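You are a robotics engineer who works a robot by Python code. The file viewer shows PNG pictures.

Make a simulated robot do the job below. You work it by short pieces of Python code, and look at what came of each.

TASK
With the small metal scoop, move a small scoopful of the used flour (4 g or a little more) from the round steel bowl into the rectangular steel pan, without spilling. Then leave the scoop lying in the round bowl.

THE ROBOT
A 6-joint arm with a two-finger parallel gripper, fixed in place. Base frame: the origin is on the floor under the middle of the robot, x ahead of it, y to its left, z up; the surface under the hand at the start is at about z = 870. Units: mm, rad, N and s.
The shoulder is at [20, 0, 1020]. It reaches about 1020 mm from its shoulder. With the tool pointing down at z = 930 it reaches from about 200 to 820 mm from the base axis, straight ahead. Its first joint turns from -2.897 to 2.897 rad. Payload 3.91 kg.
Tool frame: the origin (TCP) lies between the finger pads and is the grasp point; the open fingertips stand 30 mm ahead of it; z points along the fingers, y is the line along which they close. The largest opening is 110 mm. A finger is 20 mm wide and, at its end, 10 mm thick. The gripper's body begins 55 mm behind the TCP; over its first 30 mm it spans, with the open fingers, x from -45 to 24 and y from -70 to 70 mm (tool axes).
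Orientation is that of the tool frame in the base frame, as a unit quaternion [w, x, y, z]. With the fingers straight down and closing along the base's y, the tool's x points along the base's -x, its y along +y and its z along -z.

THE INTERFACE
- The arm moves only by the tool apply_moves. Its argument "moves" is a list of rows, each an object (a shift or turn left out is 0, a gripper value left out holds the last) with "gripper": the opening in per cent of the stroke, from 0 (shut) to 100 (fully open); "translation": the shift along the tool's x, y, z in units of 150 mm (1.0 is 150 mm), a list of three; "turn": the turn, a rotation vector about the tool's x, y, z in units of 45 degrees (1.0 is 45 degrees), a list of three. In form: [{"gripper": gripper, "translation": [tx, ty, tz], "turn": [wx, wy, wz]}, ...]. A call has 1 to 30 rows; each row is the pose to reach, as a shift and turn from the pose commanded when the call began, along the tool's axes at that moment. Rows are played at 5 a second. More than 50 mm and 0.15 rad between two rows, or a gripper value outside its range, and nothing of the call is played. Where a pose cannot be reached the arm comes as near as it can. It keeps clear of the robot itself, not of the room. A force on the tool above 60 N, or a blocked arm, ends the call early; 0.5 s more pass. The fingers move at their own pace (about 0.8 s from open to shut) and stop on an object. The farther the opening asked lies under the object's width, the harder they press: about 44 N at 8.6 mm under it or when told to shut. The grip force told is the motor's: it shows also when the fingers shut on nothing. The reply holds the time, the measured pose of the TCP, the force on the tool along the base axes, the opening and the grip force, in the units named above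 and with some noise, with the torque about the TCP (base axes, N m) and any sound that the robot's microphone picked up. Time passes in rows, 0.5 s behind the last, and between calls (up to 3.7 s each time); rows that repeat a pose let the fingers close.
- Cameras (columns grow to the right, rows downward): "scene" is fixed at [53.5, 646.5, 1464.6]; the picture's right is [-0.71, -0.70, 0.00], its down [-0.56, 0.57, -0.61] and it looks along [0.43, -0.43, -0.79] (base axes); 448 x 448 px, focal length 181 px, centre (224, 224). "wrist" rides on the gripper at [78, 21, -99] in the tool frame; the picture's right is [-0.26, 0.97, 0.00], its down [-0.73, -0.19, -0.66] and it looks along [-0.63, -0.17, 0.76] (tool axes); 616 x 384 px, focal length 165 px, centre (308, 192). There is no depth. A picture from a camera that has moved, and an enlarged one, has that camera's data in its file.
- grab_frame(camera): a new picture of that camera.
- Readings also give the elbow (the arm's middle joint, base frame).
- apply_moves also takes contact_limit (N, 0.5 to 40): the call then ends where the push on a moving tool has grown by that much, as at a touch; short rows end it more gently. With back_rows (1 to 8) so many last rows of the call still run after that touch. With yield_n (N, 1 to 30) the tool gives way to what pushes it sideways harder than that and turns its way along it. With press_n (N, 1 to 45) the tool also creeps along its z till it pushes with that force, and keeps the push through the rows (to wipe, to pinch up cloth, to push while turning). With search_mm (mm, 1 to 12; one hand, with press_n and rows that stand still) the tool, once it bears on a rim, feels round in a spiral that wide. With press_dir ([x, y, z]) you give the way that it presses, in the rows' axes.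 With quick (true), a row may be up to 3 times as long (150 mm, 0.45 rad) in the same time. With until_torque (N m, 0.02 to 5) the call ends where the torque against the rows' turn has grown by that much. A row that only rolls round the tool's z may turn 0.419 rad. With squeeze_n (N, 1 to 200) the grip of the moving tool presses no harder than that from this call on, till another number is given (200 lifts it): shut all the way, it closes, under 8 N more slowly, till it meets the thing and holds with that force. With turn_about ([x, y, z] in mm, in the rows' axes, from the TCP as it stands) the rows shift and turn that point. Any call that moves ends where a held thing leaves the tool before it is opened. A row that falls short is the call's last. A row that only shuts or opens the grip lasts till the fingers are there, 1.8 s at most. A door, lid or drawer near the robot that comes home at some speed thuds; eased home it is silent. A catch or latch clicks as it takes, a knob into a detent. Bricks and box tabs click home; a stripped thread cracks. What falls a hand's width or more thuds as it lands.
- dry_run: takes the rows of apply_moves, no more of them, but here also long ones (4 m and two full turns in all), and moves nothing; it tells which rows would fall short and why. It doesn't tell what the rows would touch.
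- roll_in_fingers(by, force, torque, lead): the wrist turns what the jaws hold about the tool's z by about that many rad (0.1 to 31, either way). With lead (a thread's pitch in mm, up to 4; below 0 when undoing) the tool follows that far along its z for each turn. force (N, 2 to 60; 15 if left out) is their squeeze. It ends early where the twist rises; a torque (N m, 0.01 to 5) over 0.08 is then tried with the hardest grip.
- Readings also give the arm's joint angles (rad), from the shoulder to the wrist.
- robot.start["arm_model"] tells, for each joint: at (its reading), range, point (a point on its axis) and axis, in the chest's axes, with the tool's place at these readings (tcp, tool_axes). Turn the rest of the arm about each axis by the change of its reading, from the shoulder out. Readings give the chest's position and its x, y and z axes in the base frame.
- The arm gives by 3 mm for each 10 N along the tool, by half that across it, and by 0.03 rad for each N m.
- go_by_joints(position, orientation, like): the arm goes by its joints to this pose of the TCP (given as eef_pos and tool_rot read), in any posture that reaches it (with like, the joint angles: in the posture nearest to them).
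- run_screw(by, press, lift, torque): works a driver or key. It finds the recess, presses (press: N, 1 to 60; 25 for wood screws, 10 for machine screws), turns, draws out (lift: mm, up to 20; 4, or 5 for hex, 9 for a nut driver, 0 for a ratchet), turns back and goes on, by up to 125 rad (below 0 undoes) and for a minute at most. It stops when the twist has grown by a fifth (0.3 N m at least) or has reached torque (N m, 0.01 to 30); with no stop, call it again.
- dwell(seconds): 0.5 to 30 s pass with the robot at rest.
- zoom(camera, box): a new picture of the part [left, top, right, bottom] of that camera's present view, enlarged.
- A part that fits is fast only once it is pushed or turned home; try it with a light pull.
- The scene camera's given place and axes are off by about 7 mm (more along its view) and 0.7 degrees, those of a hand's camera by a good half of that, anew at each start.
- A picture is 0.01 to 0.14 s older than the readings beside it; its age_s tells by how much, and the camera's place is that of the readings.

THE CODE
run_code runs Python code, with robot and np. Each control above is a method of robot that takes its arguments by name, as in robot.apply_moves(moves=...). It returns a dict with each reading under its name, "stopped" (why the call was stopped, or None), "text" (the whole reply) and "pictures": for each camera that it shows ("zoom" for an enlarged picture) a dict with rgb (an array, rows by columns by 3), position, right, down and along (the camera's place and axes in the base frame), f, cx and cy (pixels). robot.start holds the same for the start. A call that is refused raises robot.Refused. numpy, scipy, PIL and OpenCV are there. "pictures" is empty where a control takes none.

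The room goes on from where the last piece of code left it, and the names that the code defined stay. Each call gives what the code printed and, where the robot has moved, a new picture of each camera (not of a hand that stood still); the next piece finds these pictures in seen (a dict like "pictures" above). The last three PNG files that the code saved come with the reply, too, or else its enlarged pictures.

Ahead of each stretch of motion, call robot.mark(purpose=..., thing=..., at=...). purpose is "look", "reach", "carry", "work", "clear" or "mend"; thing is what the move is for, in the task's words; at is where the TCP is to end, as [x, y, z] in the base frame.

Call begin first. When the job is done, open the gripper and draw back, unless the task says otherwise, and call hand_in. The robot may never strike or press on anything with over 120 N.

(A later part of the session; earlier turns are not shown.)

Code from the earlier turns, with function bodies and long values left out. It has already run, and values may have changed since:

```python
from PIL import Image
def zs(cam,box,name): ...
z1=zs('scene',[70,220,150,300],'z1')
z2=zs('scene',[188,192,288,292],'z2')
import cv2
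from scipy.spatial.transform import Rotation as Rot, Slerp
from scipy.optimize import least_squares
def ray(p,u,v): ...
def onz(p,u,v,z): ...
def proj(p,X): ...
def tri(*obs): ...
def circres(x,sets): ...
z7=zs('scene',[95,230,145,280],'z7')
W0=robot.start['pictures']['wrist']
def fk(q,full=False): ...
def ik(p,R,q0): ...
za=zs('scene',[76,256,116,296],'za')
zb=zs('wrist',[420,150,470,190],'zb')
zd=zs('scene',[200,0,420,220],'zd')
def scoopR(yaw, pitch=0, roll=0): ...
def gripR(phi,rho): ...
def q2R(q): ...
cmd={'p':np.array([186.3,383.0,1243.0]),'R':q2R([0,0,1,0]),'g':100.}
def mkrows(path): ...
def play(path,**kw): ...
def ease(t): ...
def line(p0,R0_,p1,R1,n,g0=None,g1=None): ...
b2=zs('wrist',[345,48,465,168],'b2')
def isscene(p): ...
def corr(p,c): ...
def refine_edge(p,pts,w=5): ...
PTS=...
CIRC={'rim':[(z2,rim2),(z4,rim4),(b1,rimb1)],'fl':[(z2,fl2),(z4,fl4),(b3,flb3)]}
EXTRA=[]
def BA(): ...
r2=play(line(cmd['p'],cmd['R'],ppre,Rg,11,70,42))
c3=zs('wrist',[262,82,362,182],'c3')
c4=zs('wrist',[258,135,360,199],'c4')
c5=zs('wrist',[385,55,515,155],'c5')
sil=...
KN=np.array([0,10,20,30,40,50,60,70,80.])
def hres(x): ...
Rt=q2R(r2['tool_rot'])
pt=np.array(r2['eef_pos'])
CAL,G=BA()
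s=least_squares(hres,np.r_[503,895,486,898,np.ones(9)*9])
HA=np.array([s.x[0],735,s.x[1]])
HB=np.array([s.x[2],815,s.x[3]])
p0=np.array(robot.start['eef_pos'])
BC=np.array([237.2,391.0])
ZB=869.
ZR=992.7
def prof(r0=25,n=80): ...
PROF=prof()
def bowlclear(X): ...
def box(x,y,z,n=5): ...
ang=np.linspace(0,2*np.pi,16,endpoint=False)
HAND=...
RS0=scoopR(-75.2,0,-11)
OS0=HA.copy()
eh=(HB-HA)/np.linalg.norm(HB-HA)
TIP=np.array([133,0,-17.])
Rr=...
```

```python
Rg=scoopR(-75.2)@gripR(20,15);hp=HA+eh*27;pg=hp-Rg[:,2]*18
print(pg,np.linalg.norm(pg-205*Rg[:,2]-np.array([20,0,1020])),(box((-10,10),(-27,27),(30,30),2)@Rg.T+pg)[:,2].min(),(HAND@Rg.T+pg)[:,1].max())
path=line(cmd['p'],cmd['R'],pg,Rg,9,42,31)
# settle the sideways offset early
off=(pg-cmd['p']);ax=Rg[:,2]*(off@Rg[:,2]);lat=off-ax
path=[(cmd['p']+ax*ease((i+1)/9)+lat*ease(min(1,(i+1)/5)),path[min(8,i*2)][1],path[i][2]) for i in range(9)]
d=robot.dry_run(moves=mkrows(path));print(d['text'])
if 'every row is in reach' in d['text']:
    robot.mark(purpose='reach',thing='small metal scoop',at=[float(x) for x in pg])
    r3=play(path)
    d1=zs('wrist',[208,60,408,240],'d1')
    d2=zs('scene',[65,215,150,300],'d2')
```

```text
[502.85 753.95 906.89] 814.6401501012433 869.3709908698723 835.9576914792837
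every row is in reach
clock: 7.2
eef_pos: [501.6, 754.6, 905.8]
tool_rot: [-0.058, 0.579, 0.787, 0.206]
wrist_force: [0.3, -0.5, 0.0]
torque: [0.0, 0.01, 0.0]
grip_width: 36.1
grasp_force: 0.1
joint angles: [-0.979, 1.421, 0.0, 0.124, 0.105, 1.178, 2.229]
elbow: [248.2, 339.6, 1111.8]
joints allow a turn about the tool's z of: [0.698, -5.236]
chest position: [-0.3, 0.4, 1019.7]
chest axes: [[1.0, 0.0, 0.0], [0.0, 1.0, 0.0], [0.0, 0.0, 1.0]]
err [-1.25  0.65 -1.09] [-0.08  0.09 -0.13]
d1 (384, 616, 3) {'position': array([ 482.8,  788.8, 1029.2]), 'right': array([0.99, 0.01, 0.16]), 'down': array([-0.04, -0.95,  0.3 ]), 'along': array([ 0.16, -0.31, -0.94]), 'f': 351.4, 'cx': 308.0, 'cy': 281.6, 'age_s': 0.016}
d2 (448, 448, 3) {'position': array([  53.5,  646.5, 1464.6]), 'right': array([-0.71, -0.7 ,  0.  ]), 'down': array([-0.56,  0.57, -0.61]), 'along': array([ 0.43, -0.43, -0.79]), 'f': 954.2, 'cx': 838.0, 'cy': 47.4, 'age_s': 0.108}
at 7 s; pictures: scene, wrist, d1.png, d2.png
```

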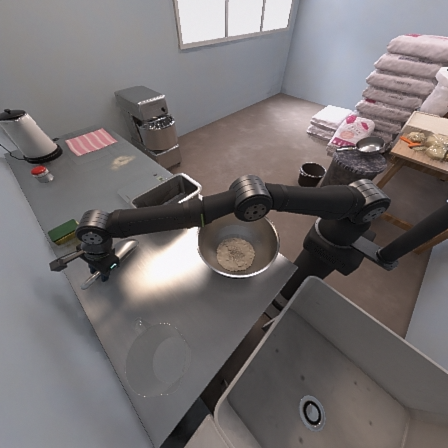

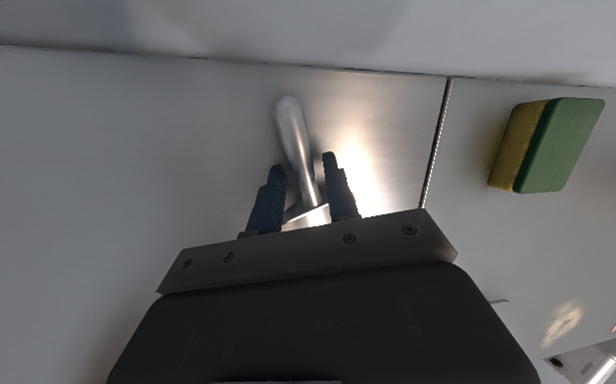

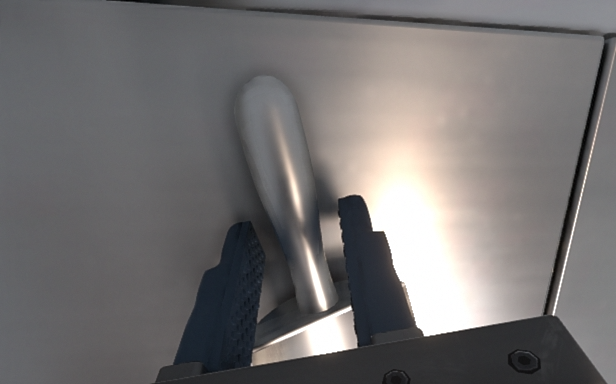

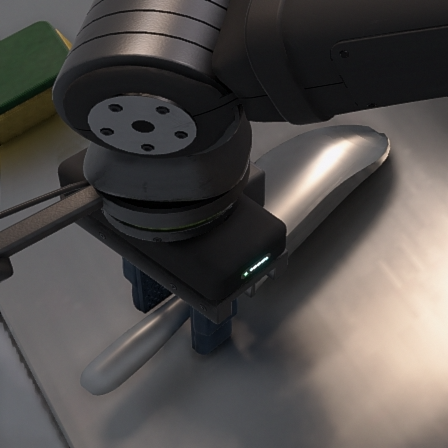

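```python
print(proj(corr(d1,CAL),[HA,hp,HB,G['he'],G['cn']]))
robot.mark(purpose='reach',thing='small metal scoop',at=[float(x) for x in pg])
r4=play([(cmd['p'],cmd['R'],0)])
e1=zs('wrist',[208,60,408,240],'e1')
e2=zs('scene',[65,215,150,300],'e2')
```

```text
[[316.34 303.  ]
 [301.26 245.47]
 [260.95  91.76]
 [262.77  70.61]
 [247.2  350.58]]
clock: 8.0
eef_pos: [502.3, 753.4, 906.5]
tool_rot: [-0.058, 0.579, 0.787, 0.206]
wrist_force: [-0.2, -0.4, 0.3]
mean force: [-0.04, -0.11, 1.6]
torque: [0.02, -0.01, -0.03]
grip_width: 17.5
grasp_force: 44.0
joint angles: [-0.979, 1.419, 0.0, 0.126, 0.105, 1.176, 2.229]
elbow: [248.2, 339.6, 1111.8]
joints allow a turn about the tool's z of: [0.698, -5.236]
chest position: [-0.3, 0.4, 1019.7]
chest axes: [[1.0, 0.0, 0.0], [0.0, 1.0, 0.0], [0.0, 0.0, 1.0]]
err [-0.55 -0.55 -0.39] [-0.08  0.09 -0.13]
e1 (384, 616, 3) {'position': array([ 483. ,  790.4, 1029.3]), 'right': array([0.99, 0.01, 0.16]), 'down': array([-0.04, -0.95,  0.3 ]), 'along': array([ 0.16, -0.31, -0.94]), 'f': 351.4, 'cx': 308.0, 'cy': 281.6, 'age_s': 0.046}
e2 (448, 448, 3) {'position': array([  53.5,  646.5, 1464.6]), 'right': array([-0.71, -0.7 ,  0.  ]), 'down': array([-0.56,  0.57, -0.61]), 'along': array([ 0.43, -0.43, -0.79]), 'f': 954.2, 'cx': 838.0, 'cy': 47.4, 'age_s': 0.104}
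at 8 s; pictures: scene, wrist, e1.png, e2.png
```

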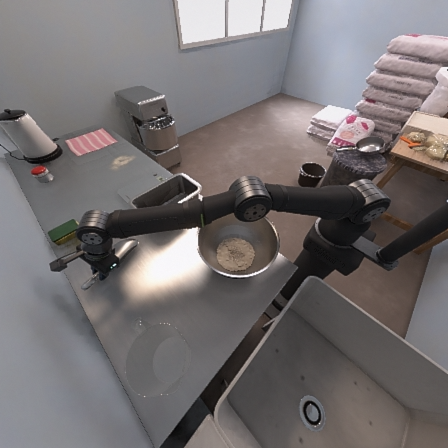

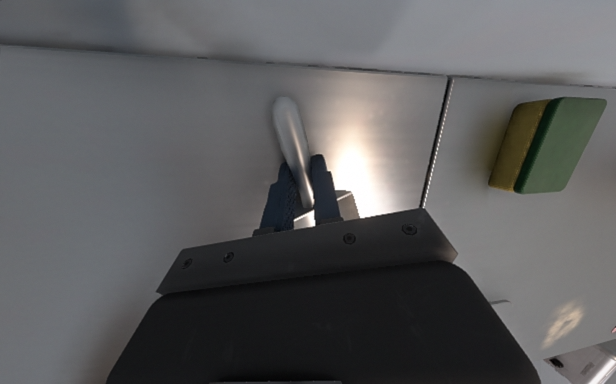

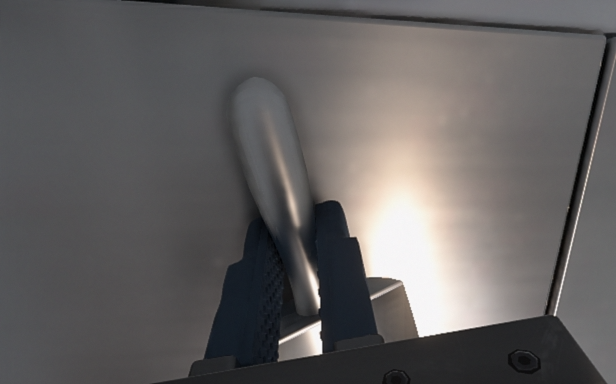

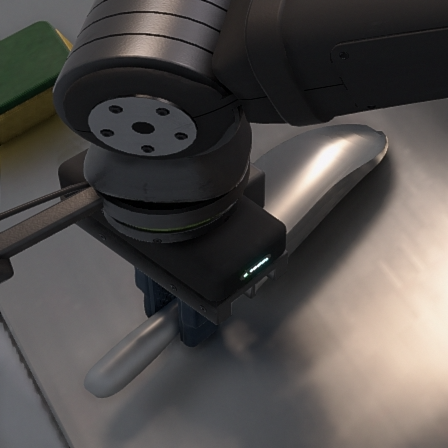

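```python
rimobs=[(z7,+1,[(30,276),(100,203),(170,133),(215,106),(260,88),(320,78),(360,80),(385,92)]),(z7,-1,[(143,343),(215,268),(285,197),(320,170),(360,148),(385,130),(394,108)]),
(b2,-1,[(287,172),(255,235),(222,292),(198,322),(184,345)]),(b2,+1,[(353,211),(322,275),(290,328),(260,352),(220,368)])]
from scipy.interpolate import CubicSpline
def rimcurve(x,n=300):
    K=np.array([[1,x[0],x[1]],[35,x[2],x[3]],[70,x[4],x[5]],[100,x[6],x[7]],[x[8],16,x[9]],[x[10],0,x[11]]])
    K=np.r_[K,(K[:-1]*[1,-1,1])[::-1]];t=np.r_[0,np.cumsum(np.linalg.norm(np.diff(K,axis=0),axis=1))]
    return CubicSpline(t,K)(np.linspace(0,t[-1],n))
def rres(x):
    C=rimcurve(x,1500);r=[]
    for p,sg,pts in rimobs:
        uv=proj(corr(p,CAL),C[C[:,1]*sg>-8]@RS0.T+OS0)
        for u,v in pts: r.append(np.min(np.linalg.norm(uv-[u,v],axis=1))/p['f']*600)
    return r
s=least_squares(rres,[35,13,35,12,33,10,28,2,123,-10,131,-16],diff_step=1e-2);print(s.x,np.array(s.fun))
RIMX=s.x;RIM=rimcurve(RIMX,61);print(RIM[:31:2])
# scoop in the tool frame
Rt=q2R(r4['tool_rot']);pt=np.array(r4['eef_pos'])
RTS=Rt.T@RS0;PTS_=Rt.T@(OS0-pt+np.array([-1,0,-0.5]));print(RTS,PTS_)
def toolpose(tip,Rsw):
    R=Rsw@RTS.T
    return tip-Rsw@TIP-R@PTS_,R
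def wallz(r): return np.interp(abs(r),PROF[:,0],PROF[:,1])
for yaw in (-120,-90,-60,-45,-30,-15,0,20):
    q=np.array(r4['joint angles']);print('yaw',yaw)
    h=np.array([np.cos(np.radians(yaw)),np.sin(np.radians(yaw))])
    for rr,z,th in [(60,1050,20),(20,None,48),(68,None,33),(115,None,8),(100,1030,-8)]:
        p,R=toolpose(np.r_[BC+h*rr,z or wallz(rr)],scoopR(yaw,th,-5));q,e=ik(p,R,q);print('  ',rr,th,q,round(e,1),p,fk(q,True)[2][5])
    for th in (0,35,65):
        p,R=toolpose(np.array([590,420,990-th]),scoopR(yaw,th,-5));q,e=ik(p,R,q);print('   pan',th,q,round(e,1),p,fk(q,True)[2][5])
```

```text
[ 35.56  13.91  37.42  16.48  38.87  18.38  37.25   8.57 128.64  -7.59
 132.94 -12.03] [0.63 1.24 2.09 2.05 1.18 0.35 0.63 0.52 0.18 0.21 0.38 0.5  0.61 1.54
 0.21 0.48 0.25 0.28 0.59 0.69 1.78 1.04 1.71 1.12 0.18]
[[  1.    35.56  13.91]
 [ 11.33  36.2   13.7 ]
 [ 21.76  36.78  14.59]
 [ 32.27  37.3   16.06]
 [ 42.79  37.77  17.62]
 [ 53.29  38.21  18.74]
 [ 63.71  38.62  18.94]
 [ 74.02  39.01  17.69]
 [ 84.15  39.14  14.95]
 [ 94.01  38.41  11.19]
 [103.52  36.23   6.96]
 [112.44  32.27   2.6 ]
 [120.35  26.55  -1.78]
 [126.77  19.11  -6.07]
 [131.23  10.05 -10.08]
 [132.94   0.   -12.03]]
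[[-0.94 -0.15  0.31]
 [ 0.    0.9   0.44]
 [-0.34  0.41 -0.85]] [-25.39  -0.79  11.03]
yaw -120
   60 20 [-1.05  0.1   0.    1.77 -0.11  0.56  3.  ] 65.1 [ 269.23  455.53 1135.26] [ 210.78  335.81 1293.26]
   20 48 [-1.29  0.38  0.    2.15  0.88 -0.77  2.4 ] 0.0 [ 261.5   442.14 1006.21] [ 111.62  320.23 1074.75]
   68 33 [-1.28  0.31  0.    2.11  1.31 -0.55  1.91] 0.0 [253.95 429.07 994.86] [ 116.01  327.85 1107.78]
   115 8 [-1.25  0.28  0.    1.92  2.38 -0.66  0.71] 0.0 [ 249.16  420.76 1005.63] [ 142.41  373.58 1174.17]
   100 -8 [-1.22  0.35  0.    1.65  2.7  -1.02  0.3 ] 0.0 [ 261.53  442.19 1043.35] [ 179.83  438.41 1231.33]
   pan 0 [-0.77  1.1   0.    0.48  2.86 -1.13 -0.27] 3.9 [ 662.64  554.86 1025.  ] [ 564.75  531.34 1203.65]
   pan 35 [-0.71  0.75  0.    1.17  2.86 -0.2  -0.04] 0.1 [ 638.75  513.49 1071.49] [ 498.76  409.05 1178.83]
   pan 65 [-0.61  0.67  0.    1.56  2.86  0.61  0.07] 13.6 [ 602.57  450.83 1078.56] [ 458.02  306.37 1095.26]
yaw -90
   60 20 [-1.16  0.06  0.    1.84 -0.14  0.46  2.84] 0.0 [ 232.67  462.91 1135.26] [ 163.83  335.7  1280.53]
   20 48 [-1.08  0.33  0.    2.23 -0.2  -0.66  3.  ] 0.2 [ 232.67  447.44 1006.21] [ 163.58  267.   1074.69]
   68 33 [-1.09  0.25  0.    2.19 -0.2  -0.29  2.93] 0.0 [232.67 432.35 994.86] [ 163.83  275.72 1107.79]
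   115 8 [-1.16  0.2   0.    2.01 -0.36  0.36  2.99] 0.0 [ 232.67  422.75 1005.63] [ 163.83  328.53 1174.18]
   100 -8 [-1.23  0.27  0.    1.76 -0.34  0.82  2.91] 0.0 [ 232.67  447.49 1043.35] [ 163.83  403.38 1231.34]
   pan 0 [-0.79  0.92  0.    0.81  0.    0.91  2.3 ] 0.0 [ 585.47  573.11 1025.  ] [ 516.63  503.26 1205.02]
   pan 35 [-0.63  0.72  0.    1.23  1.11  0.5   1.44] 0.0 [ 585.47  525.34 1071.49] [ 516.62  364.87 1178.88]
   pan 65 [-0.48  0.73  0.    1.48  2.09  0.89  0.63] 0.0 [ 585.47  452.98 1078.56] [ 516.62  260.32 1091.32]
yaw -60
   60 20 [-1.04  0.04  0.    1.86  0.67  0.65  1.66] 0.0 [ 197.33  451.01 1135.26] [ 201.31  306.42 1280.52]
   20 48 [-0.85  0.37  0.    2.16  1.97  0.91  0.33] 0.0 [ 205.06  437.61 1006.21] [ 235.69  246.85 1074.74]
   68 33 [-0.88  0.29  0.    2.14  1.7   0.65  0.52] 0.0 [212.61 424.54 994.86] [ 231.29  254.47 1107.78]
   115 8 [-1.02  0.19  0.    2.02  0.61  0.44  1.53] 0.0 [ 217.41  416.23 1005.63] [ 204.89  300.2  1174.17]
   100 -8 [-1.19  0.19  0.    1.85 -0.06  0.7   2.18] 0.0 [ 205.04  437.66 1043.35] [ 167.47  365.03 1231.34]
   pan 0 [-0.77  0.78  0.    1.06  0.32  0.89  1.61] 0.0 [ 509.53  550.34 1025.  ] [ 484.83  455.41 1205.02]
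   pan 35 [-0.56  0.76  0.    1.17  1.13  1.02  1.12] 0.0 [ 533.41  508.97 1071.49] [ 554.02  335.57 1178.88]
   pan 65 [-0.4   0.87  0.    1.21  1.62  1.35  0.91] 0.0 [ 569.59  446.3  1078.56] [ 606.29  245.02 1091.32]
yaw -45
   60 20 [-0.97  0.06  0.    1.85  0.81  0.86  1.33] 0.0 [ 183.16  438.64 1135.26] [ 224.42  300.01 1280.52]
   20 48 [-0.78  0.42  0.    2.09  1.65  1.09  0.42] 0.0 [ 194.09  427.71 1006.21] [ 273.05  251.37 1074.74]
   68 33 [-0.81  0.34  0.    2.07  1.43  0.87  0.55] 0.0 [204.76 417.04 994.86] [ 266.83  257.59 1107.78]
   115 8 [-0.95  0.21  0.    2.    0.76  0.61  1.14] 0.0 [ 211.55  410.25 1005.63] [ 229.49  294.93 1174.17]
   100 -8 [-1.15  0.16  0.    1.88  0.13  0.7   1.76] 0.0 [ 194.05  427.75 1043.35] [ 176.57  347.86 1231.34]
   pan 0 [-0.75  0.72  0.    1.16  0.45  0.96  1.27] 0.0 [ 478.53  525.07 1025.  ] [ 479.24  426.98 1205.02]
   pan 35 [-0.53  0.79  0.    1.11  1.08  1.28  1.01] 0.0 [ 512.31  491.29 1071.49] [ 577.09  329.13 1178.88]
   pan 65 [-0.38  0.97  0.    1.03  1.49  1.6   0.99] 0.0 [ 563.48  440.12 1078.56] [ 651.03  255.2  1091.32]
yaw -30
   60 20 [-0.92  0.09  0.    1.81  0.84  1.08  1.09] 0.0 [ 172.67  423.03 1135.26] [ 248.41  299.8  1280.52]
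   20 48 [-0.74  0.48  0.    1.99  1.4   1.27  0.45] 0.0 [ 186.06  415.3  1006.21] [ 307.96  265.41 1074.74]
   68 33 [-0.77  0.4   0.    1.98  1.22  1.08  0.52] 0.0 [199.13 407.75 994.86] [ 300.34  269.81 1107.78]
   115 8 [-0.9   0.24  0.    1.96  0.78  0.8   0.86] 0.0 [ 207.44  402.96 1005.63] [ 254.62  296.21 1174.17]
   100 -8 [-1.1   0.15  0.    1.9   0.29  0.76  1.36] 0.0 [ 186.01  415.33 1043.35] [ 189.8   333.64 1231.34]
   pan 0 [-0.71  0.68  0.    1.22  0.52  1.07  0.96] 0.0 [ 455.14  492.64 1025.  ] [ 481.21  398.08 1205.02]
   pan 35 [-0.51  0.84  0.    1.02  1.01  1.52  0.91] 0.0 [ 496.51  468.75 1071.49] [ 601.05  328.89 1178.88]
   pan 65 [-0.39  1.08  0.    0.81  1.41  1.85  1.07] 0.0 [ 559.17  432.57 1078.56] [ 691.6   276.61 1091.32]
yaw -15
   60 20 [-0.88  0.14  0.    1.77  0.82  1.29  0.88] 0.0 [ 166.57  405.24 1135.26] [ 271.63  305.81 1280.52]
   20 48 [-0.73  0.54  0.    1.89  1.19  1.45  0.45] 0.0 [ 181.51  401.24 1006.21] [ 338.06  288.   1074.74]
   68 33 [-0.75  0.46  0.    1.89  1.05  1.27  0.47] 0.0 [196.09 397.33 994.86] [ 329.56  290.28 1107.78]
   115 8 [-0.86  0.29  0.    1.9   0.74  0.97  0.65] 0.0 [ 205.36  394.85 1005.63] [ 278.56  303.95 1174.17]
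   100 -8 [-1.05  0.14  0.    1.9   0.4   0.86  0.99] 0.0 [ 181.46  401.25 1043.35] [ 206.26  323.32 1231.34]
   pan 0 [-0.67  0.66  0.    1.26  0.53  1.2   0.67] 0.0 [ 440.94  455.26 1025.  ] [ 490.59  370.67 1205.01]
   pan 35 [-0.51  0.9   0.    0.92  0.93  1.77  0.8 ] 0.0 [ 487.07  442.89 1071.49] [ 624.26  334.85 1178.88]
   pan 65 [-0.41  1.15  0.    0.66  1.36  2.01  1.11] 18.2 [ 556.97  424.17 1078.56] [ 710.74  297.46 1094.82]
yaw 0
   60 20 [-0.86  0.19  0.    1.71  0.76  1.48  0.7 ] 0.0 [ 165.29  386.47 1135.26] [ 292.5   317.62 1280.52]
   20 48 [-0.75  0.6   0.    1.78  1.01  1.62  0.42] 0.0 [ 180.76  386.47 1006.21] [ 361.28  317.62 1074.74]
   68 33 [-0.76  0.52  0.    1.79  0.89  1.44  0.4 ] 0.0 [195.85 386.47 994.86] [ 352.48  317.62 1107.78]
   115 8 [-0.85  0.34  0.    1.84  0.68  1.13  0.46] 0.0 [ 205.45  386.47 1005.63] [ 299.68  317.62 1174.17]
   100 -8 [-1.    0.15  0.    1.89  0.45  0.97  0.67] 0.0 [ 180.71  386.47 1043.35] [ 224.83  317.62 1231.34]
   pan 0 [-0.62  0.66  0.    1.27  0.5   1.34  0.41] 0.0 [ 436.89  415.47 1025.  ] [ 506.74  346.62 1205.01]
   pan 35 [-0.51  0.96  0.    0.8   0.83  2.    0.67] 0.0 [ 484.66  415.47 1071.49] [ 645.13  346.62 1178.88]
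   pan 65 [-0.42  1.12  0.    0.69  1.27  2.01  1.04] 67.4 [ 557.02  415.47 1078.56] [ 701.54  302.77 1105.15]
yaw 20
   60 20 [-0.86  0.26  0.    1.63  0.65  1.71  0.45] 0.0 [ 171.18  362.15 1135.26] [ 314.27  340.96 1280.52]
   20 48 [-0.79  0.67  0.    1.64  0.78  1.83  0.33] 0.0 [ 185.71  367.44 1006.21] [ 378.89  364.48 1074.74]
   68 33 [-0.8   0.6   0.    1.65  0.69  1.64  0.27] 0.0 [199.9  372.61 994.86] [ 370.63  361.47 1107.78]
   115 8 [-0.85  0.4   0.    1.74  0.56  1.32  0.23] 0.0 [ 208.91  375.89 1005.63] [ 321.01  343.41 1174.17]
   100 -8 [-0.94  0.19  0.    1.85  0.46  1.14  0.3 ] 0.0 [ 185.66  367.43 1043.35] [ 250.67  317.81 1231.33]
   pan 0 [-0.56  0.68  0.    1.22  0.41  1.53  0.07] 0.0 [ 447.67  363.38 1025.  ] [ 536.86  322.56 1205.01]
   pan 35 [-0.51  0.91  0.    0.86  0.62  2.01  0.37] 45.5 [ 492.56  379.72 1071.49] [ 631.54  339.55 1189.3 ]
   pan 65 [-0.44  1.07  0.    0.74  1.08  2.01  0.87] 130.8 [ 560.55  404.47 1078.56] [ 686.76  312.   1123.84]
at 8 s; pictures: none, as the robot has not moved
```

```python
YAW=-15.;H=np.array([np.cos(np.radians(YAW)),np.sin(np.radians(YAW))])
def scoop_now(r=None):
    if r is None: p,R=cmd['p'],cmd['R']
    else: p,R=np.array(r['eef_pos']),q2R(r['tool_rot'])
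    Rsw=R@RTS;o=p+R@PTS_
    return o+Rsw@TIP,Rsw,o
def bez(P,s):
    P=[np.array(p,float) for p in P]
    while len(P)>1: P=[a+(b-a)*s for a,b in zip(P[:-1],P[1:])]
    return P[0]
pT,RT=toolpose(np.r_[BC+H*85,1022],scoopR(YAW,0,-5))
p0=cmd['p'];R0c=cmd['R'];rv=Rot.from_matrix(RT@R0c.T).as_rotvec()
N=22;path=[]
q=np.array(r4['joint angles'])
for i in range(1,N+1):
    s=ease(i/N)
    p=bez([p0,p0+[-12,-25,135],pT+[90,130,25],pT],s);R=Rot.from_rotvec(rv*ease(np.clip((i/N-0.15)/0.85,0,1))).as_matrix()@R0c
    path.append((p,R,0));q,e=ik(p,R,q)
    print(p,p+R@(PTS_+RTS@TIP),p+R@(PTS_+RTS@np.array([-89,0,6])),q,round(e,1))
d=robot.dry_run(moves=mkrows(path));print(d['text'])
if 'every row is in reach' in d['text']:
    robot.mark(purpose='carry',thing='small metal scoop',at=[float(x) for x in pT])
    r5=play(path)
    f1=zs('wrist',[208,60,408,240],'f1')
    f2=zs('scene',[180,175,300,295],'f2')
```

```text
[502.61 753.48 909.32] [542.93 605.8  873.9 ] [489.94 821.41 896.68] [-0.98  1.41  0.    0.13  0.11  1.17  2.22] 0.0
[501.66 751.93 916.17] [541.98 604.25 880.75] [488.99 819.86 903.53] [-0.98  1.39  0.    0.15  0.11  1.17  2.22] 0.0
[499.39 748.87 926.7 ] [539.71 601.19 891.29] [486.71 816.8  914.07] [-0.98  1.36  0.    0.19  0.11  1.17  2.22] 0.0
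[494.97 743.7  940.05] [535.94 596.21 904.6 ] [482.01 811.58 927.43] [-0.98  1.31  0.    0.26  0.11  1.15  2.22] 0.0
[487.6  735.82 955.29] [531.57 589.24 919.69] [473.29 803.44 942.75] [-0.98  1.25  0.    0.35  0.12  1.12  2.19] 0.0
[476.61 724.72 971.53] [525.74 579.84 935.68] [459.99 791.83 959.11] [-0.98  1.17  0.    0.46  0.13  1.09  2.15] 0.0
[461.61 710.07 987.91] [517.7  567.82 951.76] [441.86 776.36 975.67] [-0.98  1.08  0.    0.59  0.16  1.05  2.09] 0.0
[ 442.55  691.8  1003.7 ] [507.01 553.22 967.22] [419.01 756.87 991.64] [-0.98  0.99  0.    0.72  0.19  1.02  2.01] 0.0
[ 419.76  670.1  1018.27] [493.57 536.37 981.46] [ 391.94  733.51 1006.39] [-0.98  0.9   0.    0.86  0.22  0.98  1.93] 0.0
[ 393.86  645.44 1031.13] [477.61 517.77 994.05] [ 361.48  706.67 1019.42] [-0.99  0.8   0.    0.99  0.26  0.95  1.83] 0.0
[ 365.8   618.48 1041.95] [ 459.63  498.08 1004.68] [ 328.72  677.01 1030.38] [-0.99  0.71  0.    1.13  0.3   0.93  1.73] 0.0
[ 336.65  590.06 1050.55] [ 440.32  478.06 1013.18] [ 294.93  645.4  1039.08] [-1.    0.62  0.    1.25  0.34  0.91  1.62] 0.0
[ 307.58  561.13 1056.9 ] [ 420.49  458.44 1019.55] [ 261.44  612.85 1045.48] [-1.    0.53  0.    1.37  0.38  0.9   1.52] 0.0
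[ 279.73  532.63 1061.09] [ 401.01  439.92 1023.88] [ 229.51  580.41 1049.68] [-1.01  0.45  0.    1.48  0.42  0.89  1.41] 0.0
[ 254.08  505.48 1063.36] [ 382.64  423.07 1026.37] [ 200.24  549.13 1051.9 ] [-1.01  0.38  0.    1.57  0.45  0.9   1.31] 0.0
[ 231.41  480.5  1064.  ] [ 366.06  408.31 1027.33] [ 174.47  519.99 1052.47] [-1.01  0.31  0.    1.66  0.48  0.9   1.22] 0.0
[ 212.21  458.36 1063.42] [ 351.75  395.91 1027.11] [ 152.72  493.85 1051.78] [-1.02  0.26  0.    1.73  0.5   0.91  1.14] 0.0
[ 196.74  439.57 1062.04] [ 340.    385.95 1026.1 ] [ 135.23  471.39 1050.27] [-1.02  0.22  0.    1.78  0.52  0.92  1.07] 0.0
[ 184.97  424.5  1060.3 ] [ 330.91  378.41 1024.73] [ 121.96  453.2  1048.41] [-1.01  0.19  0.    1.83  0.53  0.93  1.01] 0.0
[ 176.75  413.44 1058.64] [ 324.47  373.15 1023.37] [ 112.71  439.7  1046.65] [-1.01  0.16  0.    1.86  0.54  0.94  0.96] 0.0
[ 171.88  406.61 1057.45] [ 320.61  370.04 1022.37] [ 107.23  431.3  1045.38] [-1.01  0.15  0.    1.88  0.55  0.94  0.93] 0.0
[ 170.24  404.26 1057.  ] [ 319.3  369.  1022. ] [ 105.39  428.39 1044.91] [-1.01  0.14  0.    1.88  0.55  0.95  0.92] 0.0
every row is in reach
clock: 12.9
eef_pos: [169.5, 405.1, 1057.0]
tool_rot: [-0.148, 0.098, 0.964, 0.199]
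wrist_force: [-1.2, 0.1, -1.1]
torque: [-0.03, 0.04, 0.0]
grip_width: 17.0
grasp_force: 43.8
joint angles: [-1.011, 0.147, 0.0, 1.878, 0.553, 0.949, 0.925]
elbow: [38.1, 28.6, 1441.9]
joints allow a turn about the tool's z of: [2.094, -3.84]
chest position: [-0.3, 0.4, 1019.7]
chest axes: [[1.0, 0.0, 0.0], [0.0, 1.0, 0.0], [0.0, 0.0, 1.0]]
err [-0.74  0.84 -0.  ] [-0.04  0.33 -0.13]
f1 (384, 616, 3) {'position': array([ 126.6,  393.7, 1179.2]), 'right': array([0.48, 0.84, 0.26]), 'down': array([ 0.79, -0.54,  0.27]), 'along': array([ 0.37,  0.07, -0.93]), 'f': 351.4, 'cx': 308.0, 'cy': 281.6, 'age_s': 0.039}
f2 (448, 448, 3) {'position': array([  53.5,  646.5, 1464.6]), 'right': array([-0.71, -0.7 ,  0.  ]), 'down': array([-0.56,  0.57, -0.61]), 'along': array([ 0.43, -0.43, -0.79]), 'f': 675.9, 'cx': 164.3, 'cy': 182.9, 'age_s': 0.064}
at 13 s; pictures: scene, wrist, f1.png, f2.png
```

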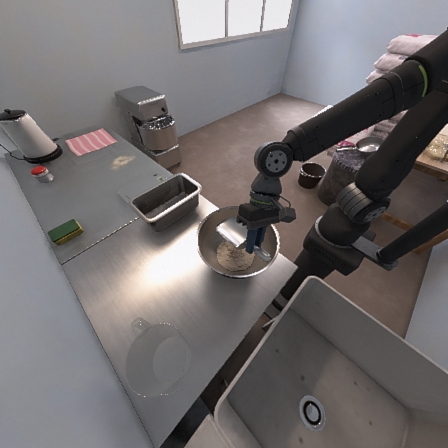

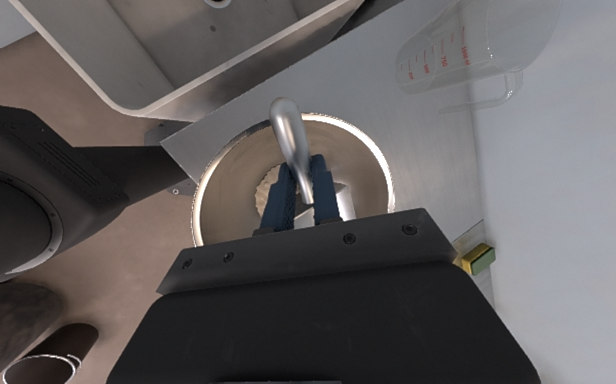

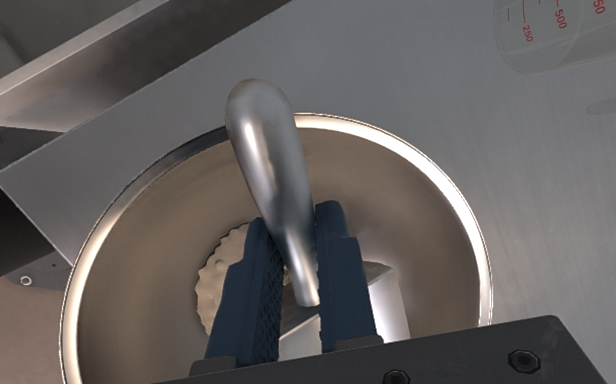

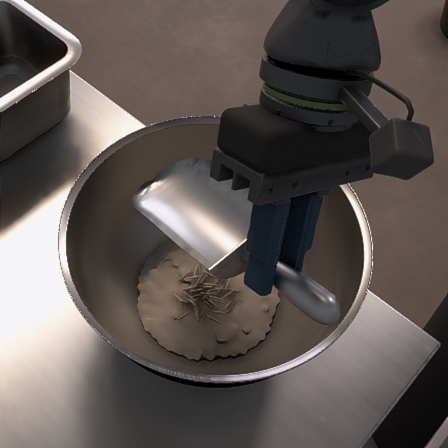

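```python
g1=zs('wrist',[240,90,376,234],'g1')
g2=zs('scene',[208,200,278,270],'g2')
g3=zs('wrist',[208,60,408,240],'g3')
```

```text
g1 (384, 616, 3) {'position': array([ 126.6,  393.7, 1179.2]), 'right': array([0.48, 0.84, 0.26]), 'down': array([ 0.79, -0.54,  0.27]), 'along': array([ 0.37,  0.07, -0.93]), 'f': 439.3, 'cx': 308.0, 'cy': 272.0, 'age_s': 0.039}
g2 (448, 448, 3) {'position': array([  53.5,  646.5, 1464.6]), 'right': array([-0.71, -0.7 ,  0.  ]), 'down': array([-0.56,  0.57, -0.61]), 'along': array([ 0.43, -0.43, -0.79]), 'f': 1158.7, 'cx': 102.4, 'cy': 153.6, 'age_s': 0.064}
g3 (384, 616, 3) {'position': array([ 126.6,  393.7, 1179.2]), 'right': array([0.48, 0.84, 0.26]), 'down': array([ 0.79, -0.54,  0.27]), 'along': array([ 0.37,  0.07, -0.93]), 'f': 351.4, 'cx': 308.0, 'cy': 281.6, 'age_s': 0.039}
at 13 s; pictures: g1.png, g2.png, g3.png
```

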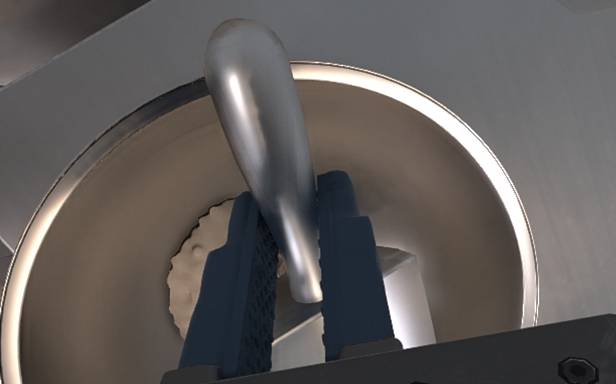

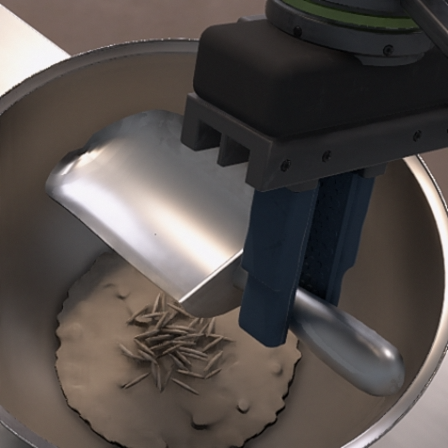

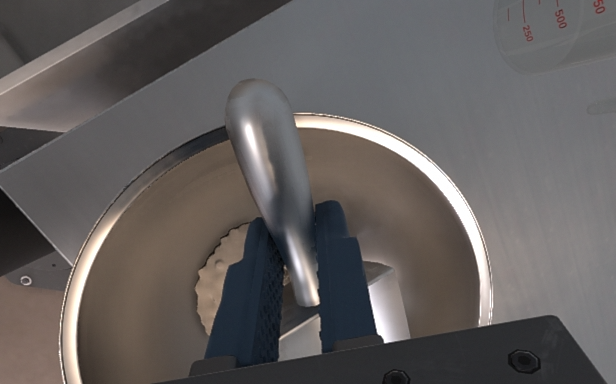

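```python
from PIL import ImageDraw
EH=RS0.T@eh;CF=RS0.T@(G['cf']-OS0);CN=RS0.T@(G['cn']-OS0);HE=np.array([-88,0.5,6.8])
HR=np.array([8.33,7.56,6.91,7.69,8.75,10.,10.84,10.7,9.72])
RTS0=RTS.copy();PTS0=PTS_.copy();GP=PTS0+RTS0@(EH*30)
def inhand(x):
    dR=Rot.from_rotvec(np.radians(x[3:6])).as_matrix()
    return dR@RTS0,GP+dR@(PTS0-GP)+x[:3]
def obsres(x,r,pts,sils,rims=(),rimx=None,lines=()):
    Rts,pts_=inhand(x);Rt=q2R(r['tool_rot']);pt=cmdp(r)
    Rw=Rt@Rts;ow=pt+Rt@pts_;res=[]
    for X,p,u,v in pts:
        o,d=ray(corr(p,CAL),u,v);w=ow+Rw@X-o;res+=list(w-d*(w@d))
    e=Rw@EH
    for p,L,dr in sils:
        for u,v in L:
            o,d=ray(corr(p,CAL),u,v);n=np.cross(e,d);dist=abs((o-ow)@n)/np.linalg.norm(n)
            t=np.linalg.lstsq(np.c_[e,-d],o-ow,rcond=None)[0][0]
            res.append(0.7*(dist-np.interp(t,KN,HR)-dr))
    for p,L in lines:
        e2_=Rw@(CF-CN)
        for u,v in L:
            o,d=ray(corr(p,CAL),u,v);n=np.cross(e2_,d);res.append((o-ow-Rw@CN)@n/np.linalg.norm(n))
    if rimx is not None:
        C=rimcurve(rimx,1500)
        for p,sg,L in rims:
            Cw=C[C[:,1]*sg>-8]@Rw.T+ow
            for u,v in L:
                o,d=ray(corr(p,CAL),u,v);res.append(np.linalg.norm(np.cross(Cw-o,d),axis=1).min())
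    return res
def cmdp(r): return np.array(r['eef_pos'])
o5=dict(pts=[(CF,g1,415,254),(CF,g2,180,303)],
 sils=[(g1,[(205,72),(214,105),(227,140),(243,175),(290,65),(300,100),(307,135),(313,170),(290,285)],0.6),(g2,[(325,300),(355,317),(385,340),(305,345),(335,371),(360,389)],0.2)],
 lines=[(g1,[(275,340),(321,314),(386,274)])])
s=least_squares(lambda x:np.r_[obsres(x,r5,**o5),x[:3]/3],np.zeros(6));print(s.x,s.fun)
rim5=[(g2,+1,[(150,279),(110,246),(75,214),(52,197),(46,186),(54,168)]),(g2,-1,[(70,153),(90,138),(110,123),(135,113),(160,110),(182,114)])]
def rres2(x):
    C=rimcurve(x,1500);res=[]
    for p,sg,L in rimobs:
        Cw=C[C[:,1]*sg>-8]@RS0.T+OS0
        for u,v in L:
            o,d=ray(corr(p,CAL),u,v);res.append(np.linalg.norm(np.cross(Cw-o,d),axis=1).min())
    return res
from scipy.optimize import minimize
def tot(y):
    r=np.r_[obsres(y[:6],r5,rims=rim5,rimx=y[6:],**o5),y[:3]/3,rres2(y[6:])];return r
def nj(f,h):
    def J(y):
        return np.array([(f(y+h*e)-f(y-h*e))/(2*h) for e in np.eye(len(y))]).T
    return J
s2=least_squares(tot,np.r_[s.x,[35,13,35,12,35,10,30,2,123,-10,131,-16]],jac=nj(tot,0.2));print(s2.x,s2.fun)
X5=s2.x[:6];RIMX=s2.x[6:];RIM=rimcurve(RIMX,61);print(RIM[:31:2])
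def overlay(p,curves,name,sc=2):
    im=Image.fromarray(p['rgb']);im=im.resize((im.width*sc,im.height*sc),Image.LANCZOS);dr=ImageDraw.Draw(im)
    for C,col in curves:
        for u,v in proj(corr(p,CAL),C)*sc: dr.ellipse([u-1.5,v-1.5,u+1.5,v+1.5],fill=col)
    im.save(name+'.png')
RTS,PTS_=inhand(X5);tp,Rw,ow=scoop_now(r5);print(tp,Rot.from_matrix(Rw).as_euler('ZYX',degrees=True))
overlay(g2,[(np.r_[RIM,[HE]]@Rw.T+ow,'red')],'o1');overlay(z7,[(RIM@RS0.T+OS0,'red')],'o2');overlay(b2,[(RIM@RS0.T+OS0,'red')],'o3')
```

```text
[-0.99 -0.05 -0.99  3.4  14.72  1.37] [ 0.5   0.07  0.29 -0.3   0.1  -0.15 -0.07 -0.08 -0.24 -0.24 -0.04 -0.18
 -0.31 -0.07 -0.32  0.44  0.34  0.08  0.47 -0.02  0.13  0.24 -0.31 -0.16
 -0.33 -0.02 -0.33]
[ -1.63   0.13  -0.49   3.8   14.62   0.23  35.43  13.7   37.46  16.11
  38.23  17.56  36.73   7.88 128.67  -6.68 131.69  -9.05] [ 0.22  0.91  0.43 -0.32  0.99 -0.58 -0.48 -0.38 -0.44 -0.33  0.46  0.17
 -0.11 -0.03  0.28  0.69  0.48  0.13  0.22 -0.1   0.15  0.93  0.11 -0.16
  0.3   0.86  0.14  0.03  0.35  0.42  0.27  0.12  0.89  0.68  0.1   0.93
 -0.54  0.04 -0.16  0.52  1.01  1.2   1.35  0.74  0.66  0.34  0.16  0.13
  0.13  0.21  0.67  0.48  1.34  0.27  0.17  0.4   0.08  0.49  0.77  0.86
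  1.04  2.11  1.48  0.24]
[[  1.    35.43  13.7 ]
 [ 11.16  36.33  13.57]
 [ 21.49  36.95  14.38]
 [ 31.92  37.36  15.69]
 [ 42.38  37.64  17.06]
 [ 52.81  37.85  18.03]
 [ 63.12  38.05  18.17]
 [ 73.27  38.33  17.02]
 [ 83.21  38.48  14.46]
 [ 93.01  37.92  10.87]
 [102.7   36.03   6.67]
 [112.06  32.39   2.29]
 [120.35  26.91  -1.89]
 [126.76  19.58  -5.47]
 [130.55  10.38  -8.05]
 [131.69   0.    -9.05]]
[314.43 386.01 983.87] [-9.24 13.76 -8.04]
at 13 s; pictures: o1.png, o2.png, o3.png
```

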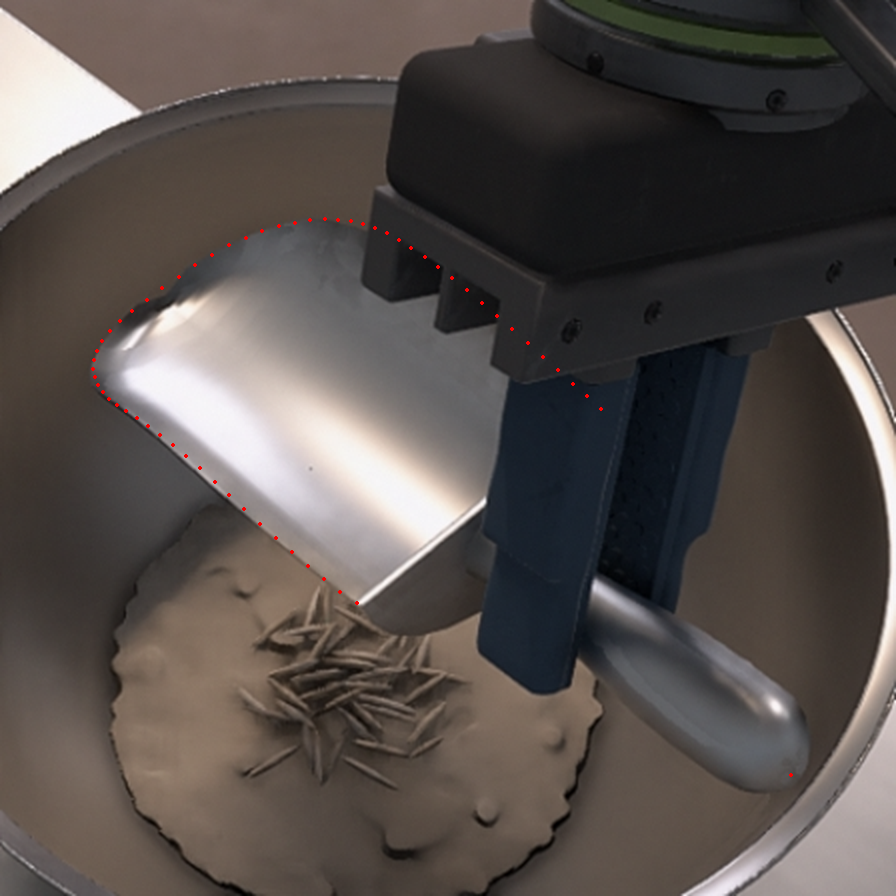

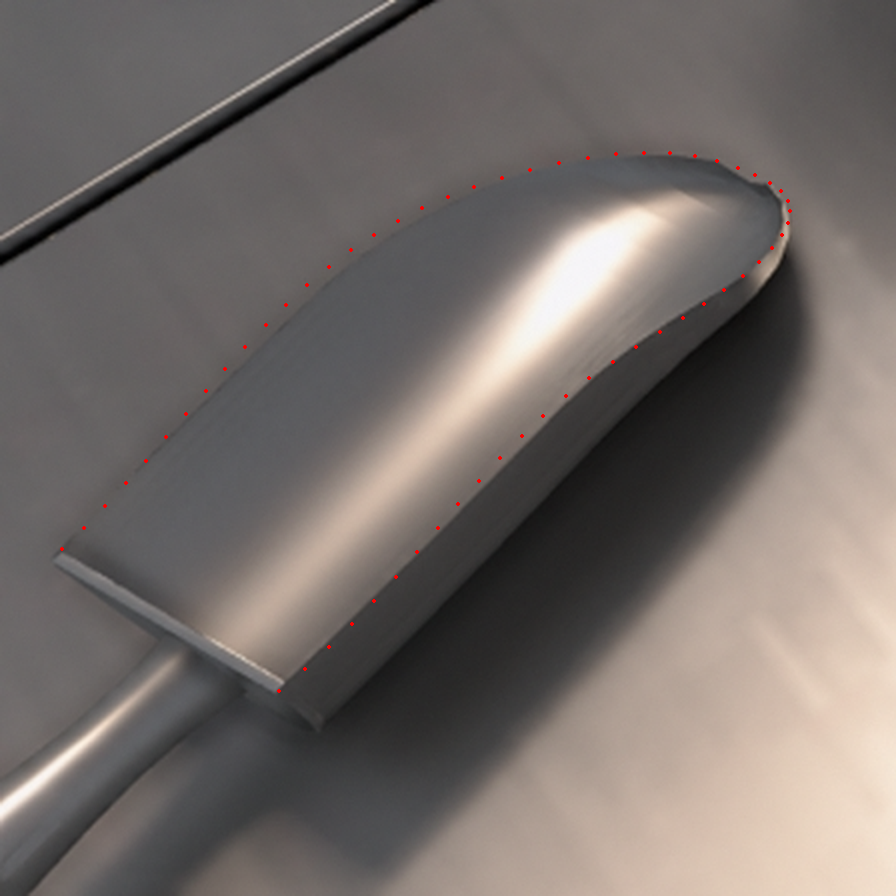

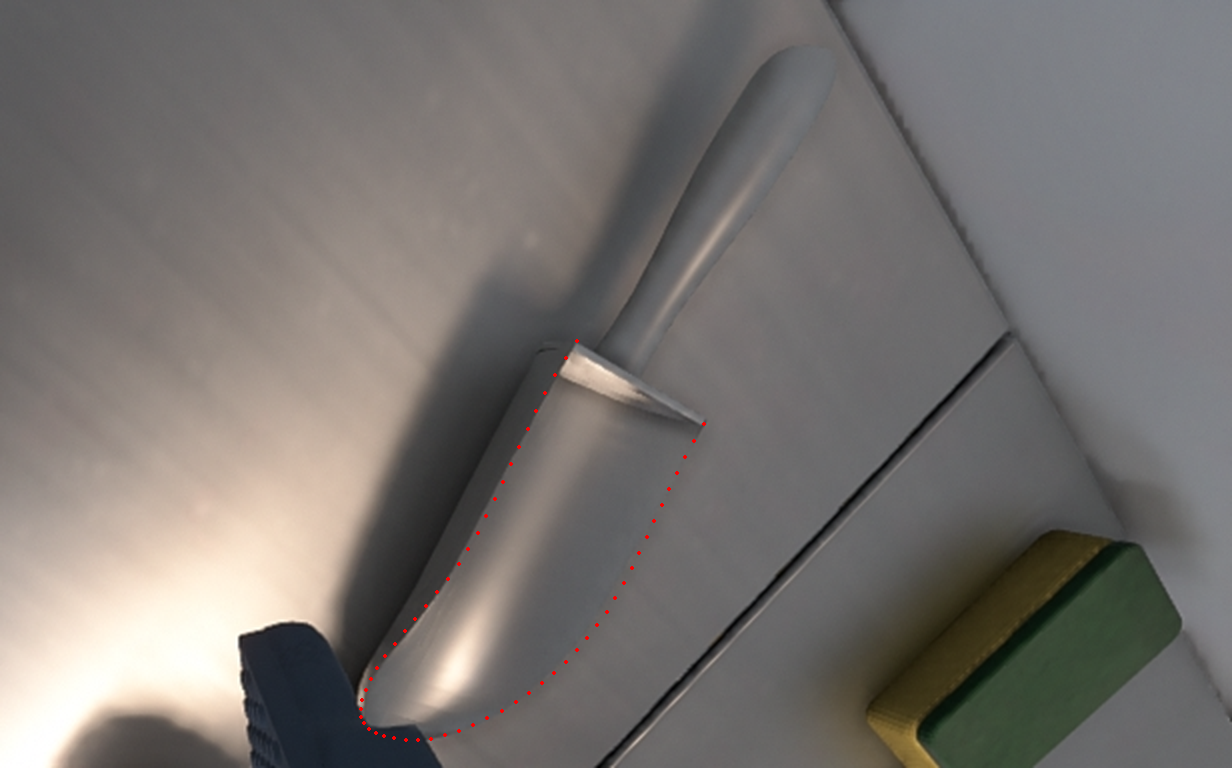

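```python
robot.mark(purpose='look',thing='small metal scoop',at=[float(x) for x in cmd['p']])
t1=robot.dwell(seconds=2.5);print(t1['text']);print({k:v for k,v in t1.items() if k not in('text','pictures')})
h1=zs('wrist',[240,90,376,234],'h1')
h2=zs('scene',[208,200,278,270],'h2')
```

```text
clock: 15.4
eef_pos: [169.3, 405.0, 1056.7]
tool_rot: [-0.148, 0.098, 0.964, 0.199]
wrist_force: [-0.3, 0.1, -1.5]
mean force: [-0.07, 0.14, -0.99]
torque: [-0.01, 0.02, -0.02]
grip_width: 17.0
grasp_force: 44.0
joint angles: [-1.011, 0.147, 0.0, 1.88, 0.553, 0.948, 0.927]
elbow: [38.1, 28.6, 1441.9]
chest position: [-0.3, 0.4, 1019.7]
chest axes: [[1.0, 0.0, 0.0], [0.0, 1.0, 0.0], [0.0, 0.0, 1.0]]
{'stopped': None, 'clock': 15.4, 'eef_pos': [169.3, 405.0, 1056.7], 'tool_rot': [-0.148, 0.098, 0.964, 0.199], 'wrist_force': [-0.3, 0.1, -1.5], 'mean force': [-0.07, 0.14, -0.99], 'torque': [-0.01, 0.02, -0.02], 'grip_width': 17.0, 'grasp_force': 44.0, 'joint angles': [-1.011, 0.147, 0.0, 1.88, 0.553, 0.948, 0.927], 'elbow': [38.1, 28.6, 1441.9], 'chest position': [-0.3, 0.4, 1019.7], 'chest axes': [[1.0, 0.0, 0.0], [0.0, 1.0, 0.0], [0.0, 0.0, 1.0]]}
h1 (384, 616, 3) {'position': array([ 126.3,  393.6, 1178.9]), 'right': array([0.48, 0.84, 0.26]), 'down': array([ 0.79, -0.54,  0.27]), 'along': array([ 0.37,  0.07, -0.93]), 'f': 439.3, 'cx': 308.0, 'cy': 272.0, 'age_s': 0.027}
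h2 (448, 448, 3) {'position': array([  53.5,  646.5, 1464.6]), 'right': array([-0.71, -0.7 ,  0.  ]), 'down': array([-0.56,  0.57, -0.61]), 'along': array([ 0.43, -0.43, -0.79]), 'f': 1158.7, 'cx': 102.4, 'cy': 153.6, 'age_s': 0.085}
at 15 s; pictures: scene, wrist, h1.png, h2.png
```

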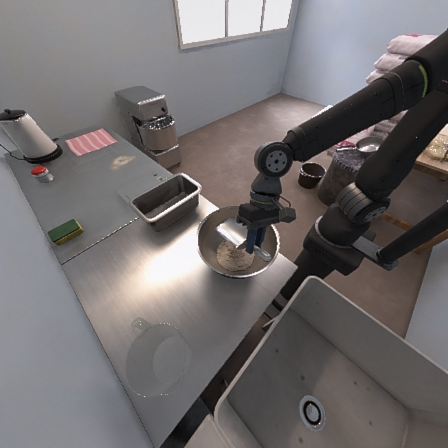

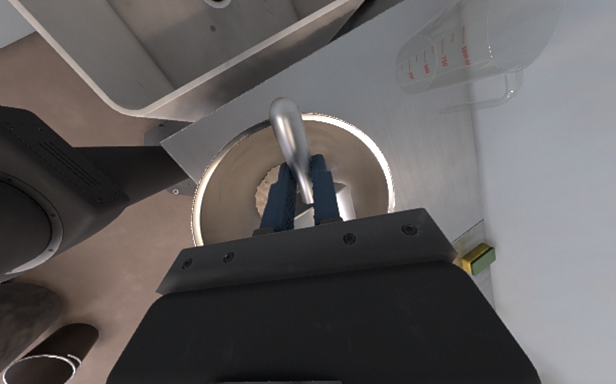

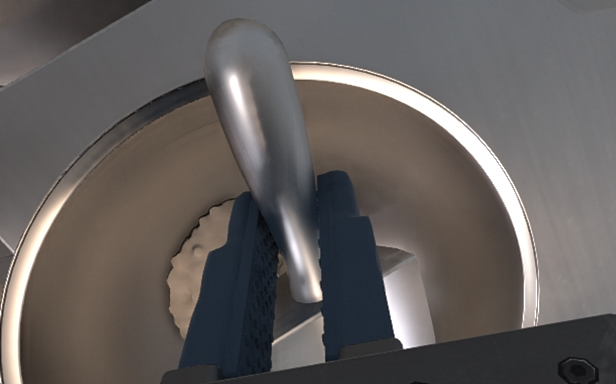

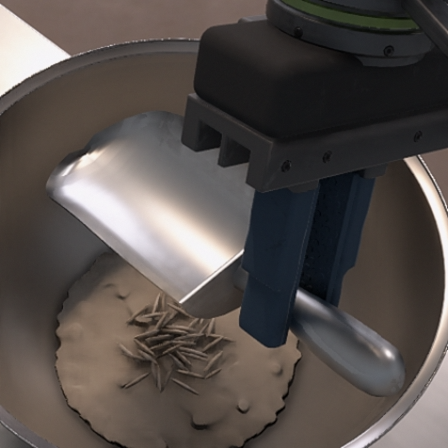

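```python
def gray(p): return cv2.cvtColor(p['rgb'],cv2.COLOR_RGB2GRAY)
def track(pa,pb,pts,w=21):
    P=np.float32(pts).reshape(-1,1,2)
    Q,st,er=cv2.calcOpticalFlowPyrLK(gray(pa),gray(pb),P,None,winSize=(w,w),maxLevel=2)
    return (Q-P).reshape(-1,2)
print(track(g1,h1,[(415,254),(240,20),(305,303),(321,314),(345,173),(578,368)]))
print(track(g2,h2,[(48,186),(180,303),(400,385),(258,190),(270,346),(243,410)]))
CIRC['rim'].append((g1,[(300,61),(380,72),(450,110),(505,175),(535,260),(538,310),(200,77),(120,117),(55,180),(10,260)]))
PTS['corner']=[(f2,440,345,1),(f1,-3,182,2),(W0,236,36,3)]
CAL2,G2=BA()
i1=zs('scene',[195,235,285,300],'i1')
im=np.clip((i1['rgb']/255.)**0.55*255,0,255).astype(np.uint8);Image.fromarray(im).resize((896,896),Image.LANCZOS).save('i1g.png')
a=np.linspace(0,2*np.pi,120)
def ring(r,z): return np.c_[BC[0]+r*np.cos(a),BC[1]+r*np.sin(a),np.full(120,z)]
overlay(dict(i1,rgb=im),[(ring(129.5,992.7),'red'),(ring(115,960),'green'),(ring(106,935),'blue'),(ring(94,912),'yellow')],'o1')
```

```text
[[ 0.14 -0.18]
 [-0.7   0.07]
 [-0.29 -0.12]
 [-0.01 -0.16]
 [-0.09  0.11]
 [ 0.04 -0.  ]]
[[ 0.48  0.96]
 [ 0.59  0.6 ]
 [ 0.16 -0.12]
 [ 0.49  0.64]
 [ 0.46  0.52]
 [-0.01  0.01]]
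cost 26.815923643327896 152 cam [ 0.01  0.49 -2.37 -0.03  0.63 -0.02  2.02 -1.39 -0.72  0.06  0.1   0.49]
cn [481.91 725.09 909.27] [0.66 0.57 1.7 ] [0.6, 0.4, 0.1, 0.3]
cf [548.94 744.97 895.7 ] [0.91 0.56 2.03] [0.2, 0.3, 0.5, 0.1]
he [491.97 821.65 895.66] [1.53 1.72 4.28] [1.1, 2.7, 2.3, 0.9]
seam [654.71 850.34 863.67] [2.28 1.36 3.29] [0.6, 0.7, 2.1, 1.3]
sp1 [238.25 431.45 884.84] [0.8  1.05 2.05] [0.5, 0.5, 0.9]
sp2 [205.84 407.44 889.41] [0.84 1.08 1.98] [0.6, 0.2, 0.7]
sp3 [239.16 358.97 891.1 ] [0.92 1.21 2.28] [0.6, 0.6]
corner [ 48.95 263.86 854.93] [1.73 3.49 6.73] [1.5, 2.7, 2.3]
tip [526.54 607.64 893.98] [19.07  1.36 25.13] [0.3, 0.3]
rim [236.17 391.19 994.34 129.52] [0.69 0.69 1.39 0.36]
fl [236.52 391.62 885.45  68.15] [0.92 1.22 2.27 0.52]
i1 (448, 448, 3) {'position': array([  53.5,  646.5, 1464.6]), 'right': array([-0.71, -0.7 ,  0.  ]), 'down': array([-0.56,  0.57, -0.61]), 'along': array([ 0.43, -0.43, -0.79]), 'f': 901.2, 'cx': 144.4, 'cy': 7.5, 'age_s': 0.085}
at 15 s; pictures: i1.png, i1g.png, o1.png
```

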